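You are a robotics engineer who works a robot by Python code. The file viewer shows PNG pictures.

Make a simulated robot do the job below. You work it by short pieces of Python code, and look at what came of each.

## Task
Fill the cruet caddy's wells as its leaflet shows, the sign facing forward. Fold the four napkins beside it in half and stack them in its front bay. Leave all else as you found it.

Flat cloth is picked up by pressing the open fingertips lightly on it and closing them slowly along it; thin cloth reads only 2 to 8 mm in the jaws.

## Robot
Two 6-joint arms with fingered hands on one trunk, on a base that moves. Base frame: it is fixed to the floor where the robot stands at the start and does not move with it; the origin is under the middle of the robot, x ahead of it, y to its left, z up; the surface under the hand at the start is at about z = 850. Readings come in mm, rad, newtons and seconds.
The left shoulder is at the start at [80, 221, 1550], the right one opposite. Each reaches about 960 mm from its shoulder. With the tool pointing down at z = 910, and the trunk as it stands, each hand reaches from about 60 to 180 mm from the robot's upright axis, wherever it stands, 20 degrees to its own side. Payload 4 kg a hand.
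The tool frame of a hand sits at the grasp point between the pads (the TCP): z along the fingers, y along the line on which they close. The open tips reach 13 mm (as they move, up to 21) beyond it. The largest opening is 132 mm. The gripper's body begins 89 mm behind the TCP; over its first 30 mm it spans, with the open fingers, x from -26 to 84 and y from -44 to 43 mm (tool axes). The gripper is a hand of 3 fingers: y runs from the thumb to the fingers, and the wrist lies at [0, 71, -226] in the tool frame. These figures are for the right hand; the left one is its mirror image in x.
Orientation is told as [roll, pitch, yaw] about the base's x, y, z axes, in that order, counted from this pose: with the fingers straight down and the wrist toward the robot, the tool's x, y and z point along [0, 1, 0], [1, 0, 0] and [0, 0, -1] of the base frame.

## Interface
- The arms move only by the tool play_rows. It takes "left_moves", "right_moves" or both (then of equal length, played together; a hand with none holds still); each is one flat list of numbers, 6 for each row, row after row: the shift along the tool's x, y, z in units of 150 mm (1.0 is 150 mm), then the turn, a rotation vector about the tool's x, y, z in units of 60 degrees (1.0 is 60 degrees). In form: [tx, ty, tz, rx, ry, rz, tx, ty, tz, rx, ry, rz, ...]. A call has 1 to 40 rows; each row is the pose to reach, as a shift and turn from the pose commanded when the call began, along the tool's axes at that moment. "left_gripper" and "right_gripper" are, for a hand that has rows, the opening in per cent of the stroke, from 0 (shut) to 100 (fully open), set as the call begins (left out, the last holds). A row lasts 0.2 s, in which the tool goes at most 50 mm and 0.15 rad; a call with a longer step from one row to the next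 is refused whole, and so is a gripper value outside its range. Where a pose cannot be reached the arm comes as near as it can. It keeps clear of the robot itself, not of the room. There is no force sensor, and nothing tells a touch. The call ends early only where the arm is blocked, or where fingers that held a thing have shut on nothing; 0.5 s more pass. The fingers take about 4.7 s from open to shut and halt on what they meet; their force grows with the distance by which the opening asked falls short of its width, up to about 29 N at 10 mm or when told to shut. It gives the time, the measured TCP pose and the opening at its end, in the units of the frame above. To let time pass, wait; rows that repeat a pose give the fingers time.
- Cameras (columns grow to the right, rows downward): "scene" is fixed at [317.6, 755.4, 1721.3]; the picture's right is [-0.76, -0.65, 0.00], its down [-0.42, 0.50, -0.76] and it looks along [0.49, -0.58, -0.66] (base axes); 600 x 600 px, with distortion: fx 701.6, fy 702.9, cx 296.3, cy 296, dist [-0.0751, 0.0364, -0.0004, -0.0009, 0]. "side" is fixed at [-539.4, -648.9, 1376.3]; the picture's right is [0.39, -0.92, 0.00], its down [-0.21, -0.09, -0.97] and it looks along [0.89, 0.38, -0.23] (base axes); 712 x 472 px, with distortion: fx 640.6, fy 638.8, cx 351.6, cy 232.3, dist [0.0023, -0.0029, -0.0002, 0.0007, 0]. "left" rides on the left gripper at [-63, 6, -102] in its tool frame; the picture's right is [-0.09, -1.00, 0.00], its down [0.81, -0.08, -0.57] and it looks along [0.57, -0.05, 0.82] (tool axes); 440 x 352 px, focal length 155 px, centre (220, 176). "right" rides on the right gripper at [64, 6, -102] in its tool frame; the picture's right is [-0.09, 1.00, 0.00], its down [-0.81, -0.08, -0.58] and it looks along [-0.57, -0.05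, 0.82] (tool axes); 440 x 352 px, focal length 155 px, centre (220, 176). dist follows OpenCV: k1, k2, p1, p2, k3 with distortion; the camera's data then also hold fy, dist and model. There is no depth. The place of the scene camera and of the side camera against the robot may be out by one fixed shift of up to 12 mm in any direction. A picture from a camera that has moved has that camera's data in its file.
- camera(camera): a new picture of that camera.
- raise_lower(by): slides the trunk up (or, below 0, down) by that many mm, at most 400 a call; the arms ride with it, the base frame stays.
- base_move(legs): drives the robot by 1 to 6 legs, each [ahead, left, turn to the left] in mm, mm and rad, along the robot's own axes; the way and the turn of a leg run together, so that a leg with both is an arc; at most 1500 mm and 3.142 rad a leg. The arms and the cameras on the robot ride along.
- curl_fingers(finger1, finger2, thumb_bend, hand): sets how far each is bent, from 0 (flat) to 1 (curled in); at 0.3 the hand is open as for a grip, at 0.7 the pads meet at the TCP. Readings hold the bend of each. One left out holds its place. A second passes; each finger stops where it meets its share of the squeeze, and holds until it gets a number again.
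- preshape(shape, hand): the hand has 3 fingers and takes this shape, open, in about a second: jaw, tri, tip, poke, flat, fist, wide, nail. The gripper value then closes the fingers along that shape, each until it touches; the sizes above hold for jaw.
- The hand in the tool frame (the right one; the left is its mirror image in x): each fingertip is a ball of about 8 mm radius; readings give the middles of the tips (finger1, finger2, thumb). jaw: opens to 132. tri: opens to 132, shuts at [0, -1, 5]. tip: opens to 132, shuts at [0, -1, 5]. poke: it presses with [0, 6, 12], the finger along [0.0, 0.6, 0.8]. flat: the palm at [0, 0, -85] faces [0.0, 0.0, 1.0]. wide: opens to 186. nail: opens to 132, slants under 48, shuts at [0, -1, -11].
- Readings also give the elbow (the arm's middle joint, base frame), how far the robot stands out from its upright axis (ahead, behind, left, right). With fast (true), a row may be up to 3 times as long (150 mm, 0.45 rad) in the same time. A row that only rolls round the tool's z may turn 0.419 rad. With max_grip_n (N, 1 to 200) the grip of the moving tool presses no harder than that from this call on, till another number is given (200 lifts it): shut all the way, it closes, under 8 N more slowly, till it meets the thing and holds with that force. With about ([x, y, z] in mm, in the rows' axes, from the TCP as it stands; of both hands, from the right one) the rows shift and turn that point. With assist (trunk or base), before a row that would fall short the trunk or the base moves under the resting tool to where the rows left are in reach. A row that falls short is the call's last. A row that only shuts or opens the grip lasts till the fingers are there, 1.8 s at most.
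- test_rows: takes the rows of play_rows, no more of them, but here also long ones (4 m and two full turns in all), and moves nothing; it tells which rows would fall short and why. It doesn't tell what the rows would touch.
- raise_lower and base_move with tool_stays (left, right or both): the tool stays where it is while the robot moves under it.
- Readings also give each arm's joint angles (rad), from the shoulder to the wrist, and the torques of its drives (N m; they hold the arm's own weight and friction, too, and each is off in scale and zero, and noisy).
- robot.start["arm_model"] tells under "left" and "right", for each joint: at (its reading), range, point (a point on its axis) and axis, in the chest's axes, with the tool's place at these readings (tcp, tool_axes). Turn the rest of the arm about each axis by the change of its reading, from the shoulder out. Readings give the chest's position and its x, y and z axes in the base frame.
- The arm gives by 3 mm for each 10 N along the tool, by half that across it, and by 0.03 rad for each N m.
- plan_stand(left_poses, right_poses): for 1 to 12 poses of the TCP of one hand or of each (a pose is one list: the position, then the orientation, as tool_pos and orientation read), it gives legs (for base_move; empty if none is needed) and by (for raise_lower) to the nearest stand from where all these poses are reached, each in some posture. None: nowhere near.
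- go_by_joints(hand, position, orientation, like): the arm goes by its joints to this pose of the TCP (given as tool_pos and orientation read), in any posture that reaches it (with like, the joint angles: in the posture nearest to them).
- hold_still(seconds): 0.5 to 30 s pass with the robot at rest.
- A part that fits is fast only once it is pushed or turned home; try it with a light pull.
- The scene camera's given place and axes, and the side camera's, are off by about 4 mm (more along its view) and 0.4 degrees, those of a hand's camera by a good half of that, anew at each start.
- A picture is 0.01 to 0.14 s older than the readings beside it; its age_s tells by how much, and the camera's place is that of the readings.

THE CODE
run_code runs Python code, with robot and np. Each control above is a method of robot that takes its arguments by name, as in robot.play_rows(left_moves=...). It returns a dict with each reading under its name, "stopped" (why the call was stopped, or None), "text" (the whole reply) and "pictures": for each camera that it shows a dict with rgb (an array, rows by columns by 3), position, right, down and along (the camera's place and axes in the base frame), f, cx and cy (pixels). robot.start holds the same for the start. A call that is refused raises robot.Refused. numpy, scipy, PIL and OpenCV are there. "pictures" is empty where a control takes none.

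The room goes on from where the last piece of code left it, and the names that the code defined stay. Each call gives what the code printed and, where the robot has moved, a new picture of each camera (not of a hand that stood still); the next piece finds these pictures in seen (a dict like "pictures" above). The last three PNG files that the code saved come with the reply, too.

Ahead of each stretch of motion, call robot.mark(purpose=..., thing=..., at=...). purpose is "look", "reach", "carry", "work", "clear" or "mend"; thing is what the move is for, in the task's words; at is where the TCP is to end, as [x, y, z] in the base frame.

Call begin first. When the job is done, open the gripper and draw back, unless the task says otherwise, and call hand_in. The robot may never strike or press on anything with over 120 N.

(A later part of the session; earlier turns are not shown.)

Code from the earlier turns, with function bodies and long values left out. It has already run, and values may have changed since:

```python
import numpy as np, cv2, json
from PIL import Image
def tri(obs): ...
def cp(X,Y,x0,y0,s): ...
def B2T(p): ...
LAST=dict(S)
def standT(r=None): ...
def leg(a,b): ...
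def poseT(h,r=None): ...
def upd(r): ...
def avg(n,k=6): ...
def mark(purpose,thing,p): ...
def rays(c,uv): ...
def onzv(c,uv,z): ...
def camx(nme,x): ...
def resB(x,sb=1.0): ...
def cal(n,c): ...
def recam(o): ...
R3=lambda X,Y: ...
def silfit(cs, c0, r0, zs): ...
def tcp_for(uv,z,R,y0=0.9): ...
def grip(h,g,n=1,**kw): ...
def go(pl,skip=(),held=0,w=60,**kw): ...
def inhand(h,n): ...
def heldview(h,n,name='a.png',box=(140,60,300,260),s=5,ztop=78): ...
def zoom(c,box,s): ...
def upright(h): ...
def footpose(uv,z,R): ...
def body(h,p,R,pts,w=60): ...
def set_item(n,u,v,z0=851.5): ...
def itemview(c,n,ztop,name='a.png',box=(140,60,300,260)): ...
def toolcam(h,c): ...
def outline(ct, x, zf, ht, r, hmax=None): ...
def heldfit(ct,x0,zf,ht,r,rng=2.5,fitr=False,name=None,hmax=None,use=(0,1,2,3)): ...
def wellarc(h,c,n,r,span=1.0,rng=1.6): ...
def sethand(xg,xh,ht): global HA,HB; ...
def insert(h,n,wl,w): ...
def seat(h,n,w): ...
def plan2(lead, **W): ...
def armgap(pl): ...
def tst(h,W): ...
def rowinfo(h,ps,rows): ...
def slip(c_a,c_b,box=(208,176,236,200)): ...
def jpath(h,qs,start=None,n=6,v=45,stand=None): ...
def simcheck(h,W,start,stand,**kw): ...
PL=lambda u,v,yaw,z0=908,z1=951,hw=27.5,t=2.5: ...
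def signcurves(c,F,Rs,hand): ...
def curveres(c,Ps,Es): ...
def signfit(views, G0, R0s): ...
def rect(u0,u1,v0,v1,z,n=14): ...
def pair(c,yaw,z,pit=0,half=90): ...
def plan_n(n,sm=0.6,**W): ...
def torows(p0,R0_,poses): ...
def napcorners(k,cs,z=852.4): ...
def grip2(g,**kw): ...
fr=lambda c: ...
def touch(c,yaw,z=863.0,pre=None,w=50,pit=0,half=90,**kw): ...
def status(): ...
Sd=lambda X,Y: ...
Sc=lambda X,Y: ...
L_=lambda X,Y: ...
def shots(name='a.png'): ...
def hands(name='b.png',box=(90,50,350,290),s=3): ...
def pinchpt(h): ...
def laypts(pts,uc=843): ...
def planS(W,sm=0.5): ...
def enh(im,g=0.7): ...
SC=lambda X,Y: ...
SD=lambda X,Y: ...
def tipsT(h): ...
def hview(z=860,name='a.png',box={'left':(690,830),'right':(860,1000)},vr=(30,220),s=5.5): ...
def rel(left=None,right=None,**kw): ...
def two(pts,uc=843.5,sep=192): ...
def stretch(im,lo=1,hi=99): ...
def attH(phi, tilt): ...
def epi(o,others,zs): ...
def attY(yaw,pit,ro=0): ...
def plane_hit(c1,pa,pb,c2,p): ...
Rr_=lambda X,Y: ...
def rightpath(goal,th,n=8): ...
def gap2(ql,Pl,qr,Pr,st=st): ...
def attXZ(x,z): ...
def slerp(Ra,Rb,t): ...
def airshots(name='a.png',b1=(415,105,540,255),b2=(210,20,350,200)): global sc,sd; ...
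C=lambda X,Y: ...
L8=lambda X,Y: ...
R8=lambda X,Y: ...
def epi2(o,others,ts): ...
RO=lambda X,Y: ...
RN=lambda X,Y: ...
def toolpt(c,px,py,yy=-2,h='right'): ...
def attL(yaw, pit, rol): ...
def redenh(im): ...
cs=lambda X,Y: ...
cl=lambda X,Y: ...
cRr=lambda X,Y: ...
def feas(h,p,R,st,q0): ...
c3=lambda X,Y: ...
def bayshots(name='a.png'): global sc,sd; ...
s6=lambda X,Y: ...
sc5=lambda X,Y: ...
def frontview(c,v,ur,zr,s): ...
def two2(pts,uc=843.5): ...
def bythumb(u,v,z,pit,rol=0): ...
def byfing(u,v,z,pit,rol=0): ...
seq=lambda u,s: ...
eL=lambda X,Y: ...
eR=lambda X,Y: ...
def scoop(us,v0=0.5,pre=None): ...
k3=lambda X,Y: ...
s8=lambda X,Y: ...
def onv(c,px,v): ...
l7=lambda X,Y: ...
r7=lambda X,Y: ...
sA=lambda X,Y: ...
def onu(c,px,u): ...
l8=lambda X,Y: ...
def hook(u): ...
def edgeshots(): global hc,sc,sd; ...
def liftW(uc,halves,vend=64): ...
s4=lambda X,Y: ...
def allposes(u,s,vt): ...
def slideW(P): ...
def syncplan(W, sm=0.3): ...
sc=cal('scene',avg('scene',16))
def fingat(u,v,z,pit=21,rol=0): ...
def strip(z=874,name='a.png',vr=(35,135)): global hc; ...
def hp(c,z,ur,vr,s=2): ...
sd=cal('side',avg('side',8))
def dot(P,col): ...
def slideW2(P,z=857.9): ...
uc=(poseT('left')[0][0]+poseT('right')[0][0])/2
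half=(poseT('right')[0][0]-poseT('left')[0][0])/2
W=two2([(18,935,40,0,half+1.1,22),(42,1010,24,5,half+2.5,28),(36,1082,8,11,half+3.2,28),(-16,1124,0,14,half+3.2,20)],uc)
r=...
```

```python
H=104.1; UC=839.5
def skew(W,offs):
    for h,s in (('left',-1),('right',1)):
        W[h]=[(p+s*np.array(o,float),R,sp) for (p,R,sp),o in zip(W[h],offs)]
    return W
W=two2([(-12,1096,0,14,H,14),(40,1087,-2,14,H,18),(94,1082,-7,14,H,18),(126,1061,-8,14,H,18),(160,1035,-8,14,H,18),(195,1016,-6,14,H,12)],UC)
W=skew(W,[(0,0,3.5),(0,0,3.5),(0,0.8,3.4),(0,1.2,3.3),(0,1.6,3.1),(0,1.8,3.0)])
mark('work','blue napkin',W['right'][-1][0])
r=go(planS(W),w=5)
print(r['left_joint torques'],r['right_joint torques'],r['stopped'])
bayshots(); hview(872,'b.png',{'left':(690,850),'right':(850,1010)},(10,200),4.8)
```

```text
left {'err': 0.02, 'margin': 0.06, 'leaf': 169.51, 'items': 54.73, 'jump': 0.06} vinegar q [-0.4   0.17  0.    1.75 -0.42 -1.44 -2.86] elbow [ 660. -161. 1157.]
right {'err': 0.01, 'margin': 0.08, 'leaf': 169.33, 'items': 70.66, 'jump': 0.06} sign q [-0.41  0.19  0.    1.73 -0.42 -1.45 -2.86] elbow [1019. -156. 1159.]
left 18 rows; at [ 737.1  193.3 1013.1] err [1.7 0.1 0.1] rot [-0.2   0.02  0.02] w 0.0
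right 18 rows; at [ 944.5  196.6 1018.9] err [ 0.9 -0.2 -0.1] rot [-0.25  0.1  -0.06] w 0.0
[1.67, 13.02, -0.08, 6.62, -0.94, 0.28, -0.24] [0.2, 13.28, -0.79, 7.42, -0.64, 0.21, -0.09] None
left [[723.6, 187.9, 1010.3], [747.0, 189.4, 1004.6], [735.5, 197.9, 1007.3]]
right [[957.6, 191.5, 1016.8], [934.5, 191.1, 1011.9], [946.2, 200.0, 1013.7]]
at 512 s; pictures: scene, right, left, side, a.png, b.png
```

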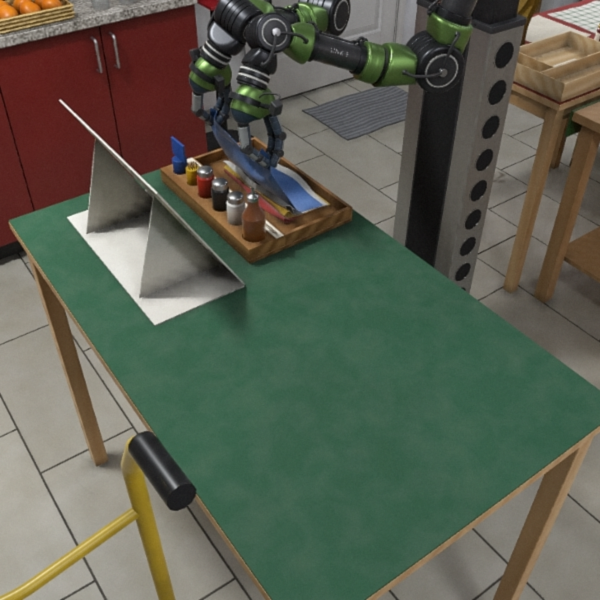

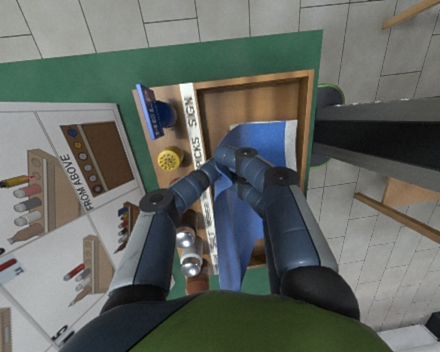

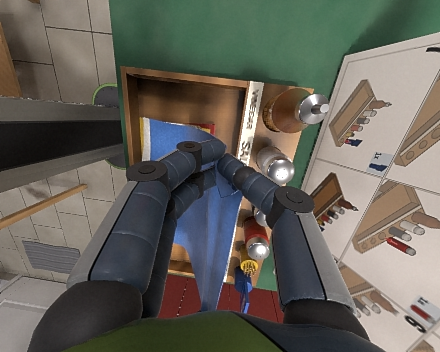

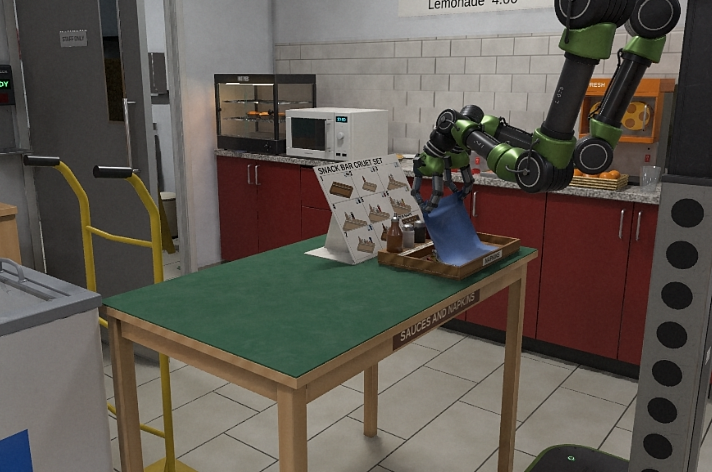

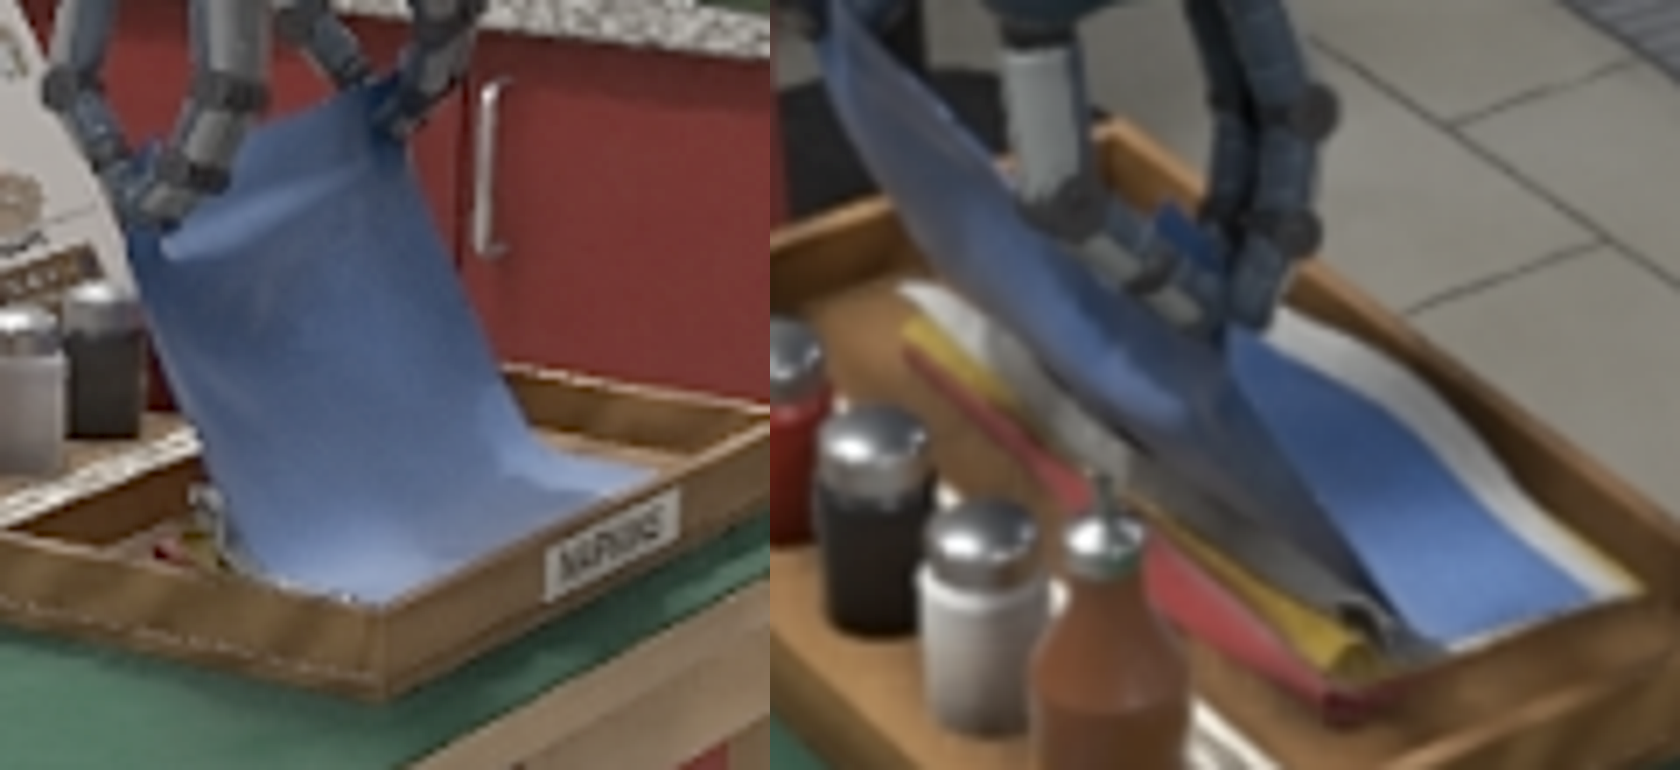

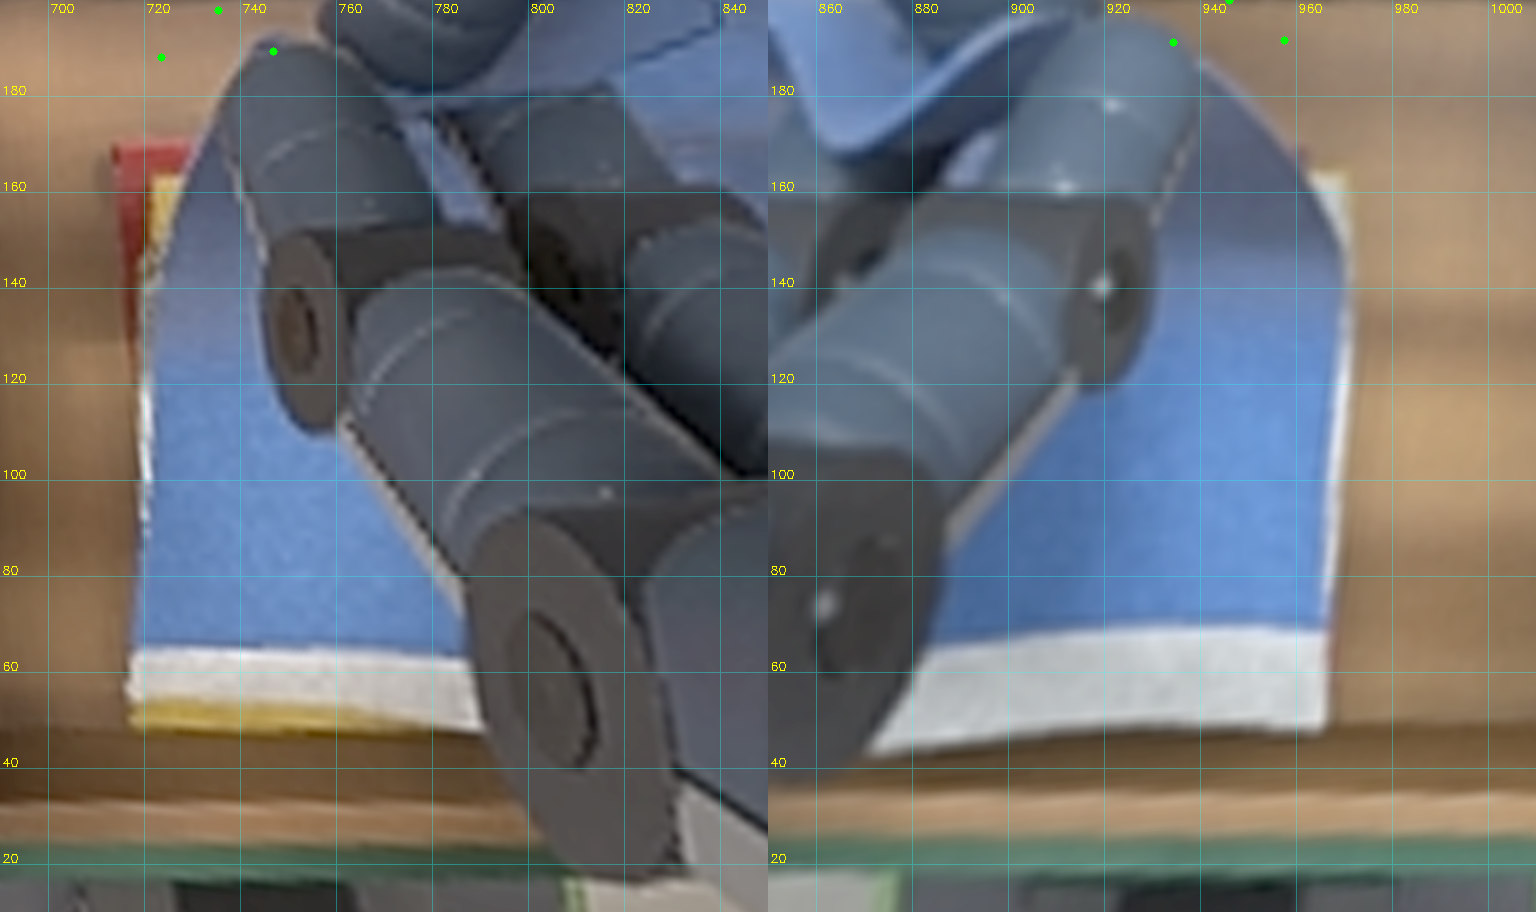

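```python
H=103.7; UC=841
W=two2([(192,1000,-2,14,H,14),(182,986,3,13,H,14),(162,970,10,11,H,16),(136,950,16,8,H,16),(112,926,20,6,H,14),(95,904,22,6,H,10)],UC)
W=skew(W,[(0,1,3.2),(0,0.5,3.3),(0,-0.8,3.0),(0,-1.8,2.2),(0,-2.2,1.0),(0,-2.2,0)])
mark('work','blue napkin',W['right'][-1][0])
r=go(planS(W),w=5)
print(r['left_joint torques'],r['right_joint torques'],r['stopped'])
bayshots(); hview(880,'b.png',{'left':(690,850),'right':(850,1010)},(30,220),4.8)
```

```text
left {'err': 0.03, 'margin': 0.15, 'leaf': 168.69, 'items': 52.63, 'jump': 0.08} vinegar q [-0.59 -0.36  0.    1.83 -0.93 -0.73 -2.14] elbow [ 567. -332. 1155.]
right {'err': 0.04, 'margin': 0.15, 'leaf': 169.18, 'items': 61.89, 'jump': 0.09} sign q [-0.61 -0.36  0.    1.83 -0.93 -0.74 -2.13] elbow [1116. -335. 1155.]
left 14 rows; at [737.1  97.  903.8] err [-0.2 -0.2 -0.2] rot [ 0.13  0.   -0.11] w 0.0
right 14 rows; at [944.9  93.4 904. ] err [0.2 0.6 0. ] rot [ 0.25 -0.21 -0.11] w 0.0
[0.92, 2.47, 0.0, 7.4, -0.62, 0.22, -0.18] [-0.42, 3.62, -0.91, 7.37, -0.44, 0.12, -0.07] None
left [[724.0, 95.1, 897.3], [748.0, 96.3, 895.6], [736.7, 103.9, 900.7]]
right [[957.9, 91.4, 898.4], [934.3, 90.7, 896.3], [944.7, 98.0, 900.1]]
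at 516 s; pictures: scene, right, left, side, a.png, b.png
```

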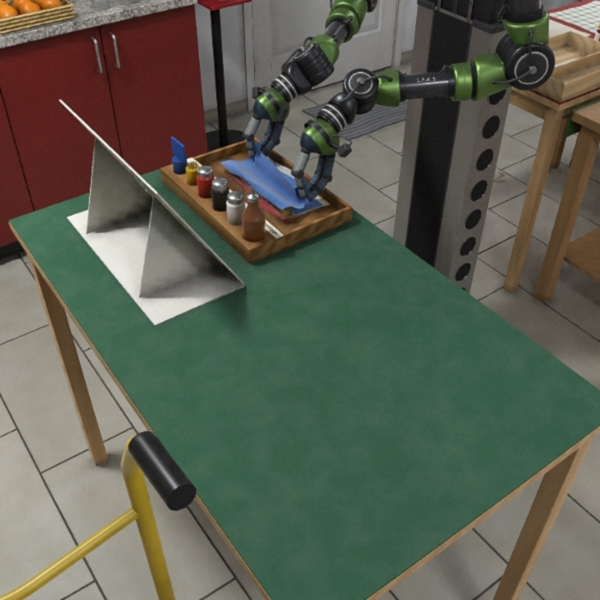

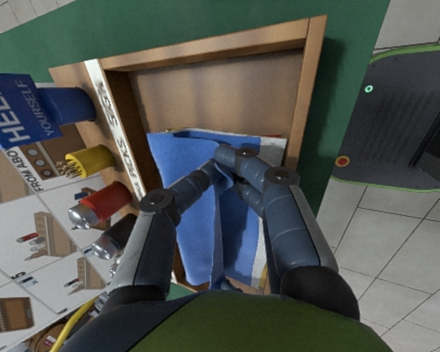

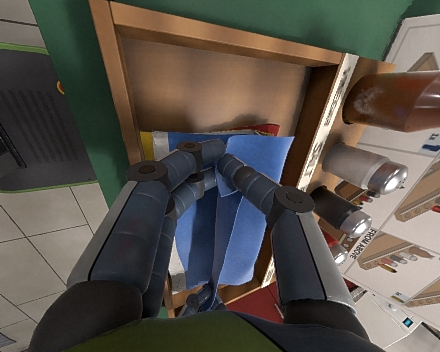

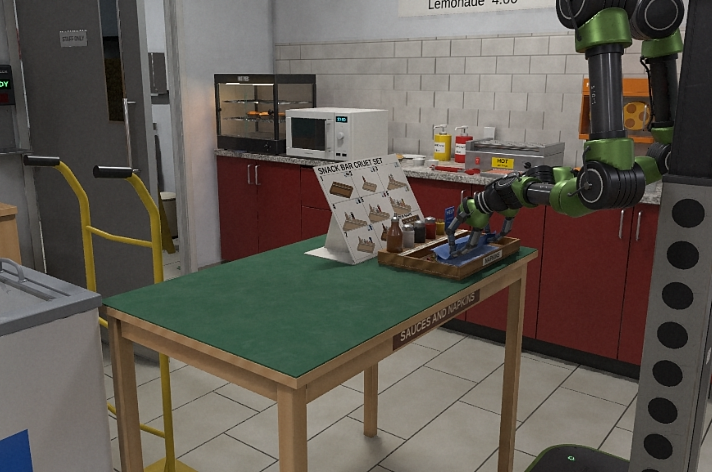

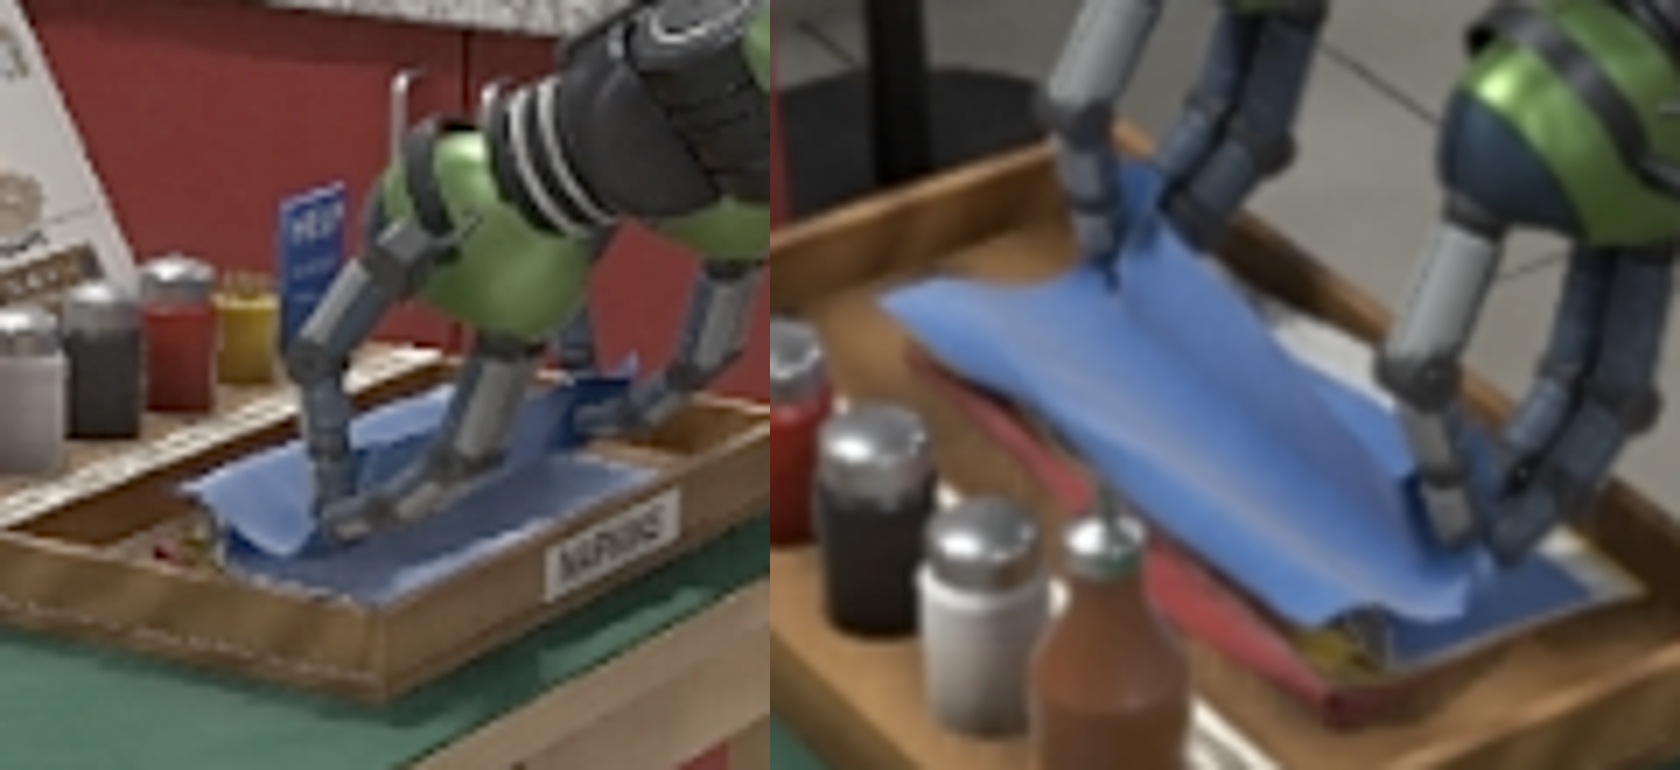

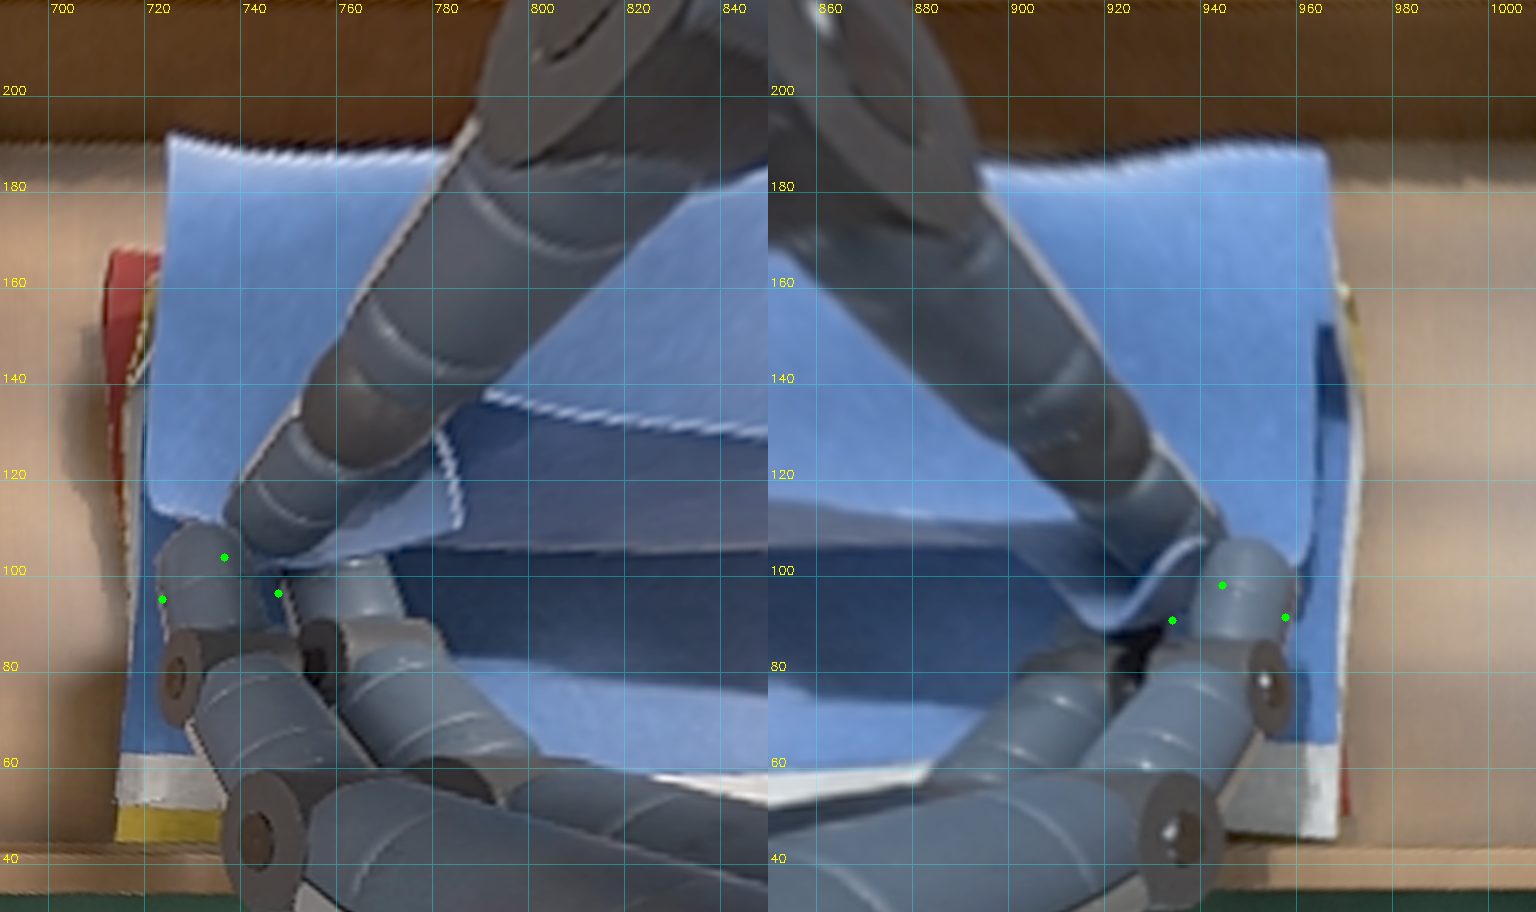

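```python
ds=[(0,-1,0.5),(0,-2,2),(0,-5,5),(0,-15,13),(0,-29,27),(0,-41,46),(0,-45,66)]
mark('clear','blue napkin',poseT('right')[0]+np.array(ds[-1]))
r=rel(left=ds,right=ds,left_gripper=30,right_gripper=30)
bayshots(); hview(872,'b.png',{'left':(690,850),'right':(850,1010)},(30,220),4.8)
```

```text
left [736.8  51.5 969.6] w 39.8 tips [[-12.8, 27.6, 5.0], [11.6, 27.6, 5.3], [0.3, -29.2, 3.9]] tq [ 0.4  0.8 -0.2  7.3 -0.6  0.4 -0.1]
right [945.6  47.6 970.2] w 39.8 tips [[11.9, 27.2, 4.8], [-11.9, 27.7, 4.9], [-0.2, -29.4, 3.7]] tq [-0.   2.7 -1.   8.  -0.4  0.3 -0.1]
left [[722.5, 27.8, 956.0], [746.7, 27.9, 953.2], [737.9, 80.0, 976.9]]
right [[959.0, 24.2, 956.8], [935.3, 23.9, 954.0], [944.6, 76.2, 977.8]]
at 518 s; pictures: scene, right, left, side, a.png, b.png
```

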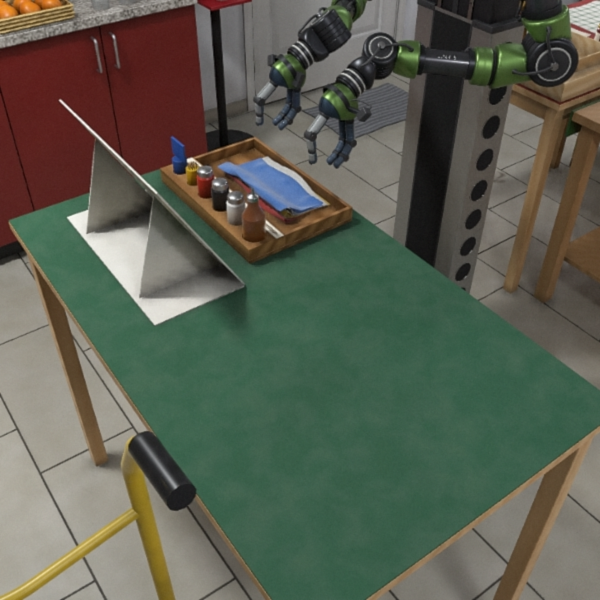

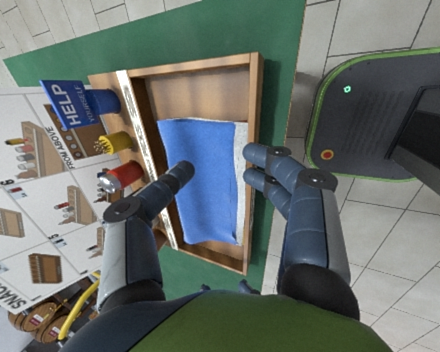

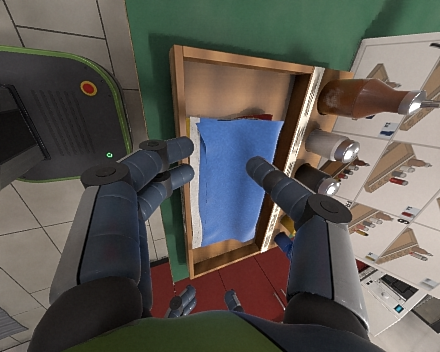

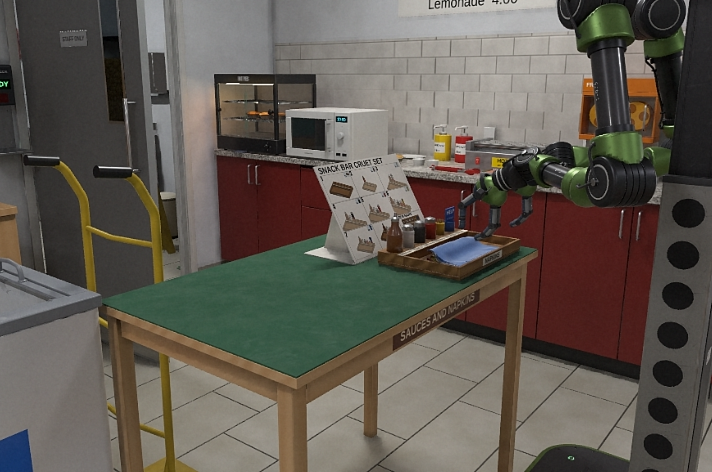

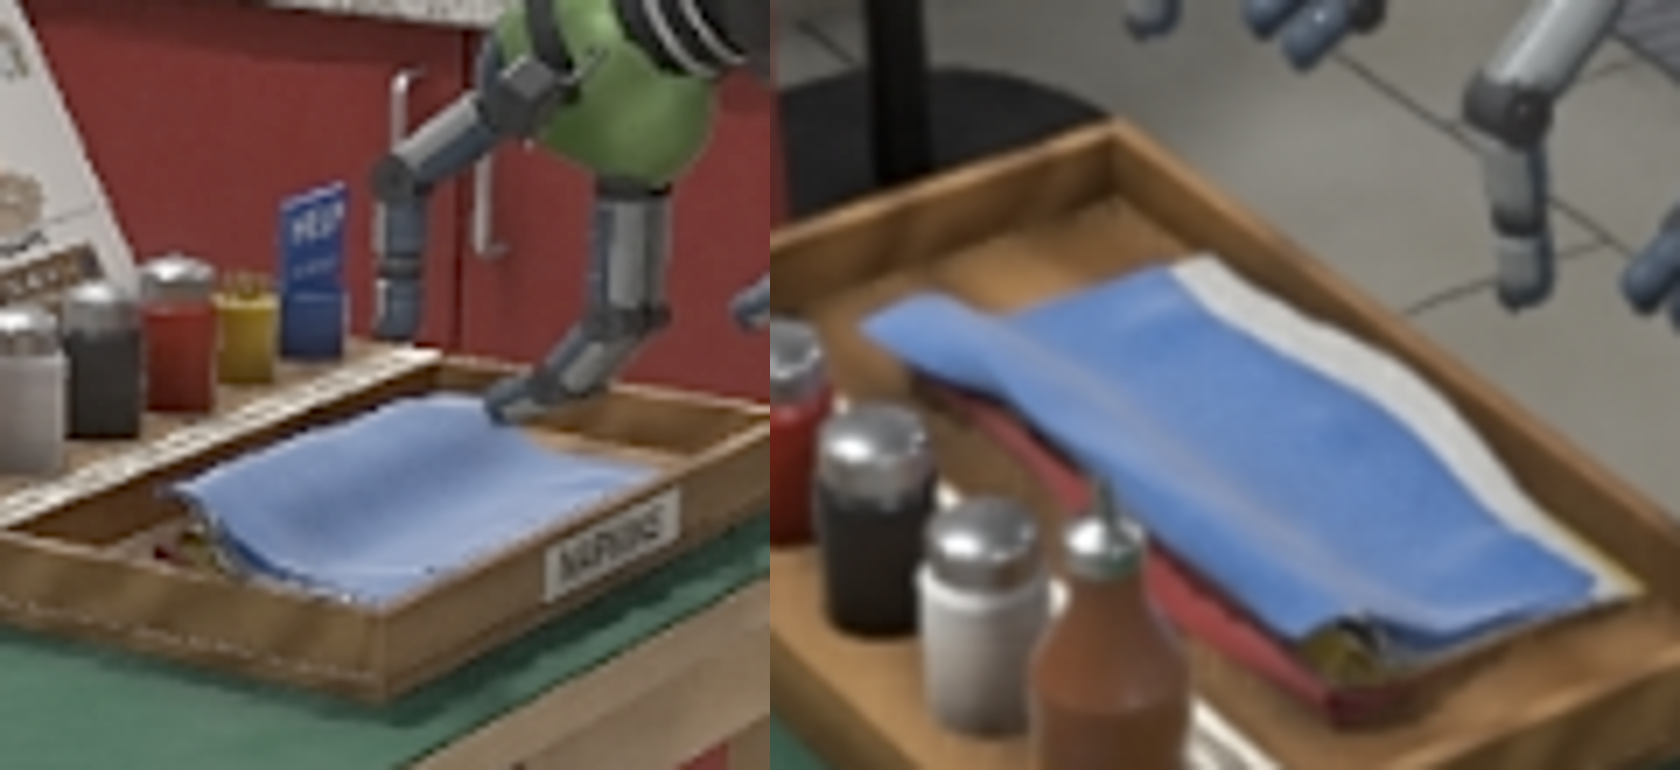

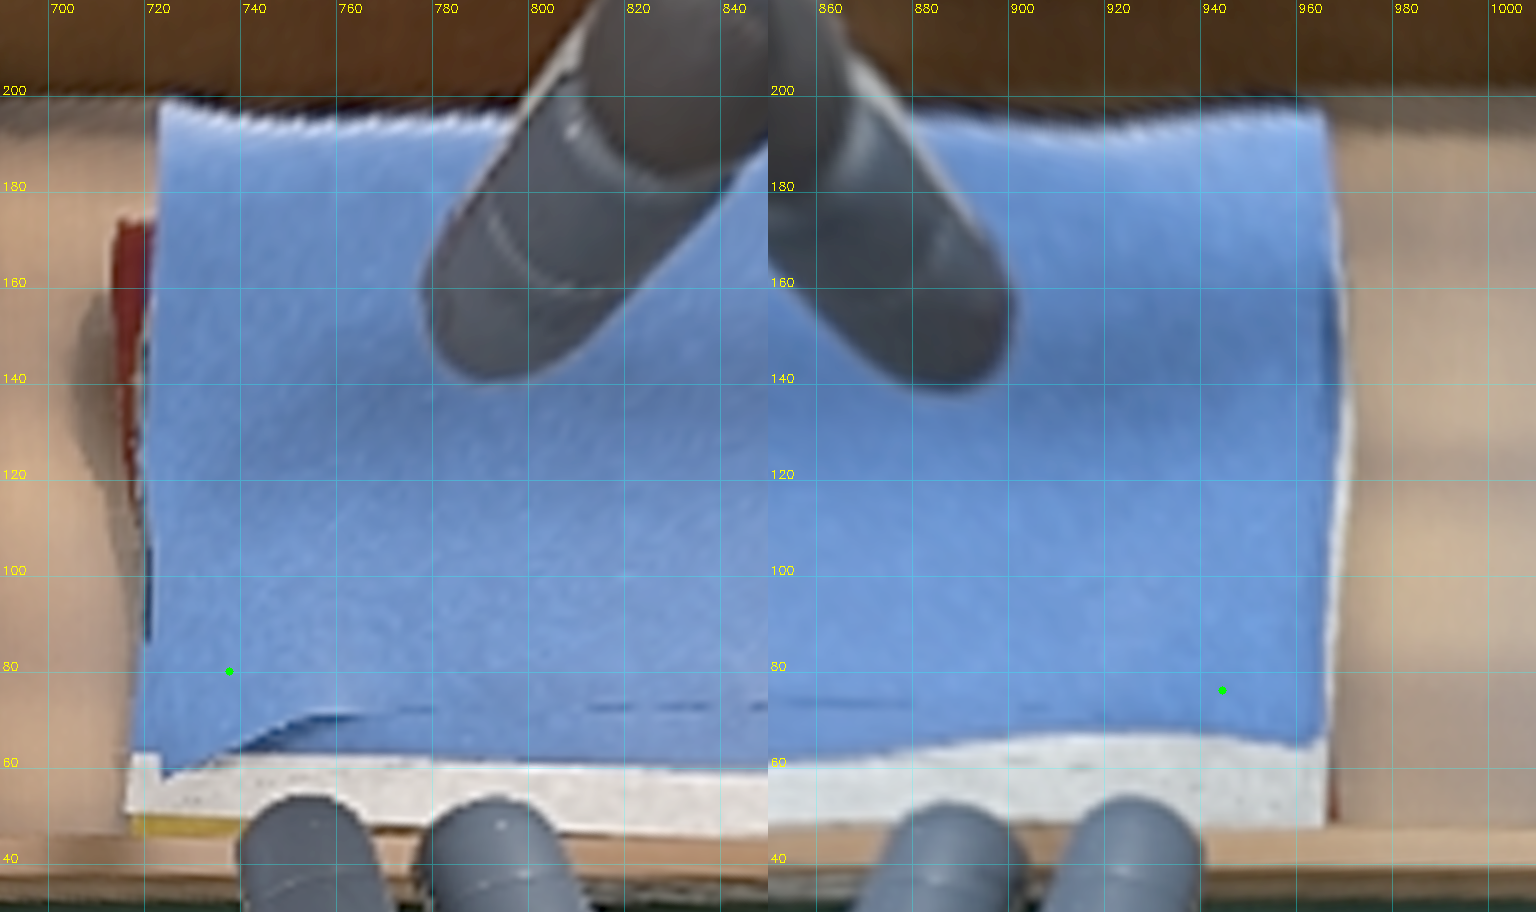

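```python
hc=[cal(h,avg(h,16)) for h in ['left','right']]
a=np.rot90(zoom(hc[0],(250,40,440,330),4),1); b=np.rot90(zoom(hc[1],(0,50,190,340),4),-1)
Image.fromarray(np.vstack([enh(np.ascontiguousarray(a),0.9),enh(np.ascontiguousarray(b),0.9)])).save('a.png')
sd=cal('side',avg('side',16)); sc=cal('scene',avg('scene',16))
Image.fromarray(np.hstack([enh(zoom(sd,(300,150,540,300),4),0.8),enh(zoom(sc,(150,120,360,270),4),0.9)])).save('b.png')
```

```text
at 518 s; pictures: a.png, b.png
```

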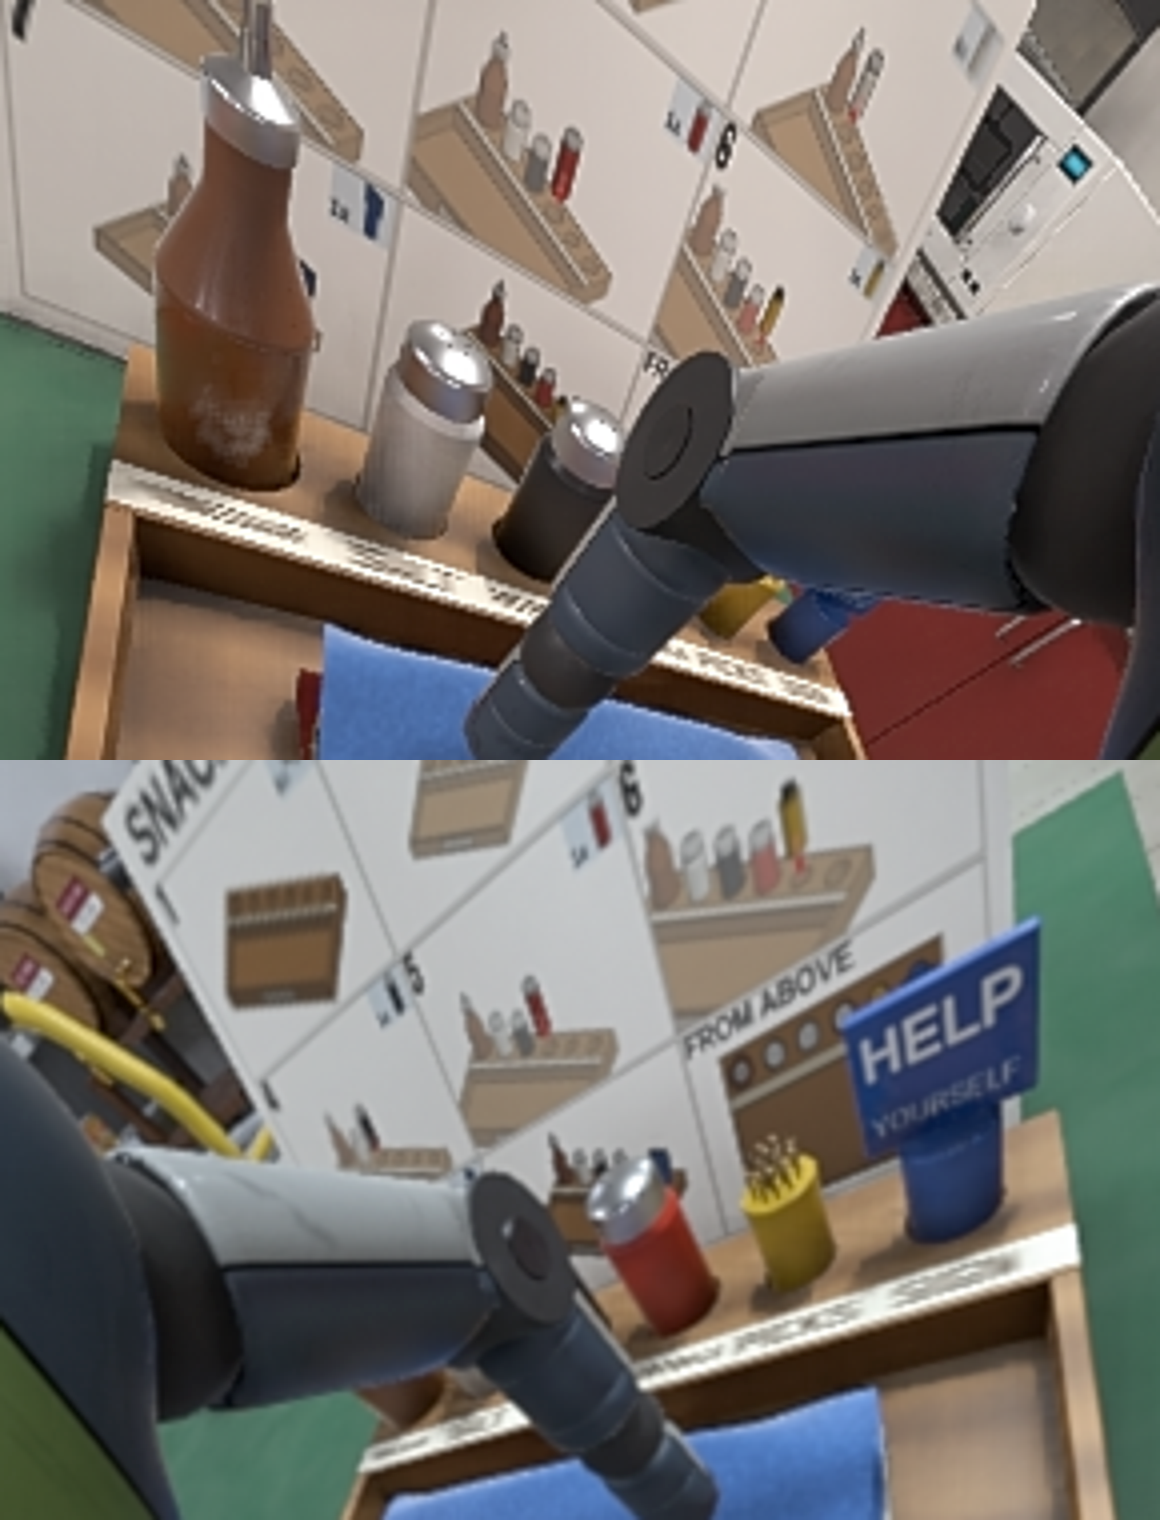

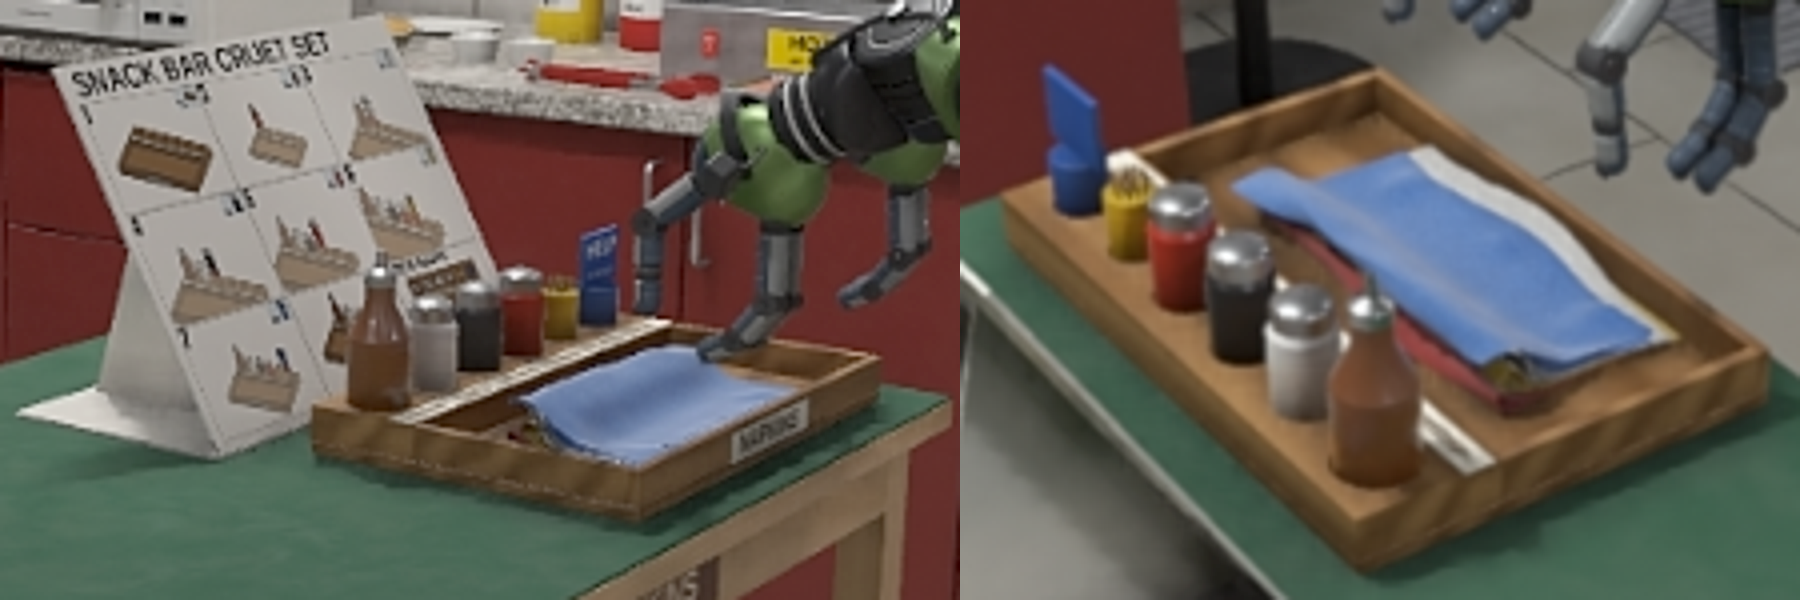

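```python
s0=robot.start['pictures']
Image.fromarray(np.vstack([np.hstack([s0['scene']['rgb'],sc['rgb'].astype(np.uint8),np.zeros((600,224,3),np.uint8)]),np.hstack([s0['side']['rgb'],sd['rgb'].astype(np.uint8)])])).save('a.png')
Image.fromarray(np.hstack([enh(zoom(sd,(420,240,470,275),16),0.7),enh(zoom(sc,(272,192,322,227),16),0.8)])).save('b.png')
```

```text
at 518 s; pictures: a.png, b.png
```

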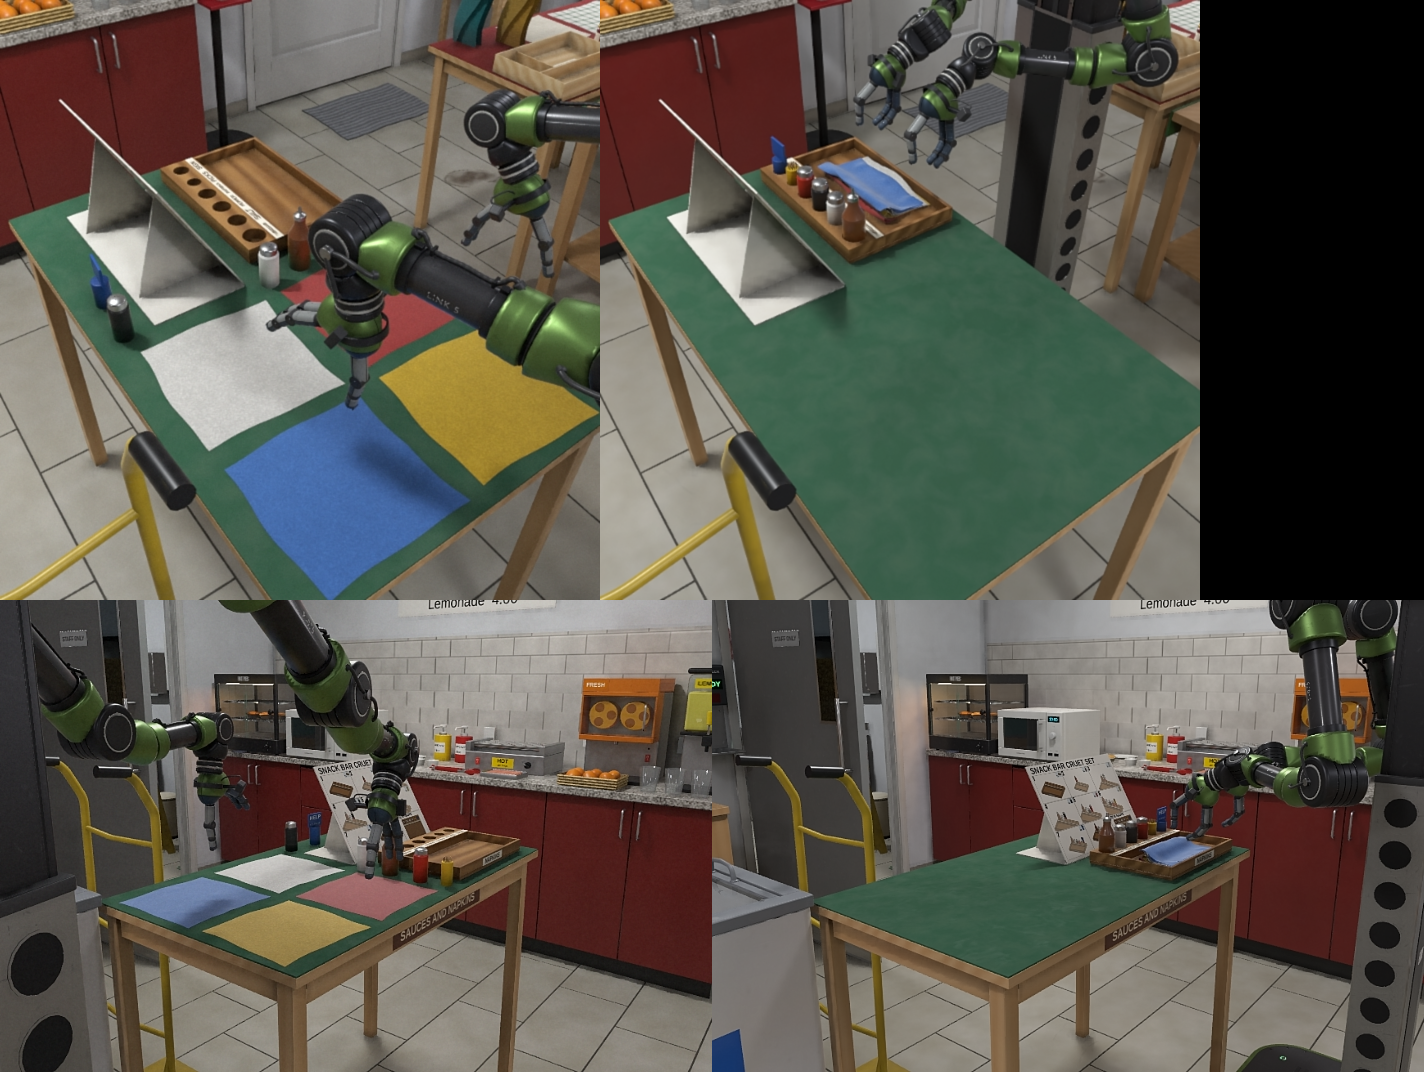

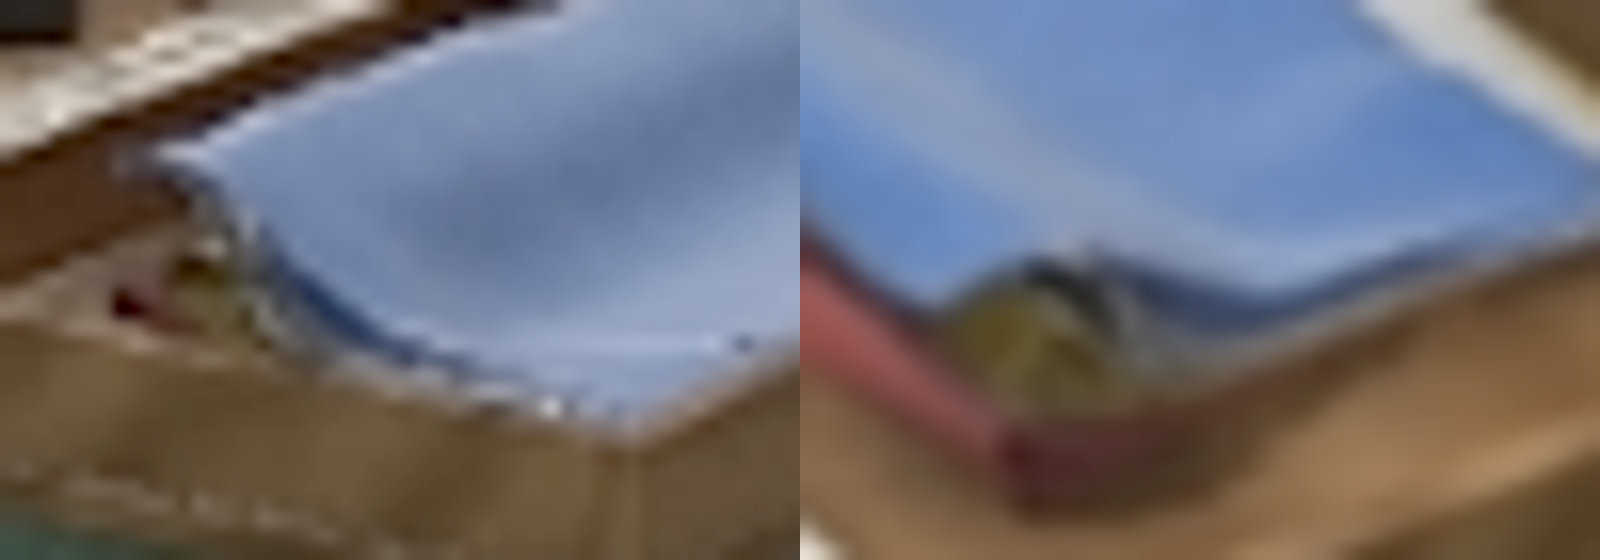

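```python
W=two2([(10,1020,22,3,112,34),(-45,1065,22,0,125,30)],841)
mark('clear','cruet caddy',W['right'][-1][0])
r=go(planS(W),w=132,left_gripper=80,right_gripper=80,max_grip_n=200)
r=upd(robot.hold_still(seconds=1.5))
print(r['left_width'],r['right_width'])
bayshots(); hview(875,'b.png',{'left':(640,850),'right':(840,1050)},(20,300),3.4)
```

```text
left {'err': 0.02, 'margin': 0.05, 'leaf': 259.37, 'items': 137.31, 'jump': 0.1} salt q [-1.01 -0.76  0.    2.52 -0.94 -1.19 -2.02] elbow [ 424. -375. 1222.]
right {'err': 0.01, 'margin': 0.05, 'leaf': 262.46, 'items': 144.67, 'jump': 0.1} picks q [-1.01 -0.75  0.    2.51 -0.93 -1.18 -2.04] elbow [1255. -380. 1220.]
left 6 rows; at [ 716.2  -44.6 1065.7] err [0.2 0.4 0.7] rot [ 0.23  0.16 -0.18] w 107.8
right 6 rows; at [ 966.5  -44.9 1064.7] err [ 0.5  0.1 -0.3] rot [0.12 0.11 0.32] w 107.8
107.8 107.8
left [[703.7, -97.7, 1037.2], [727.9, -98.5, 1037.3], [716.3, 14.4, 1085.3]]
right [[978.6, -98.9, 1035.9], [954.0, -98.0, 1037.8], [965.9, 15.6, 1083.9]]
at 521 s; pictures: scene, right, left, side, a.png, b.png
```

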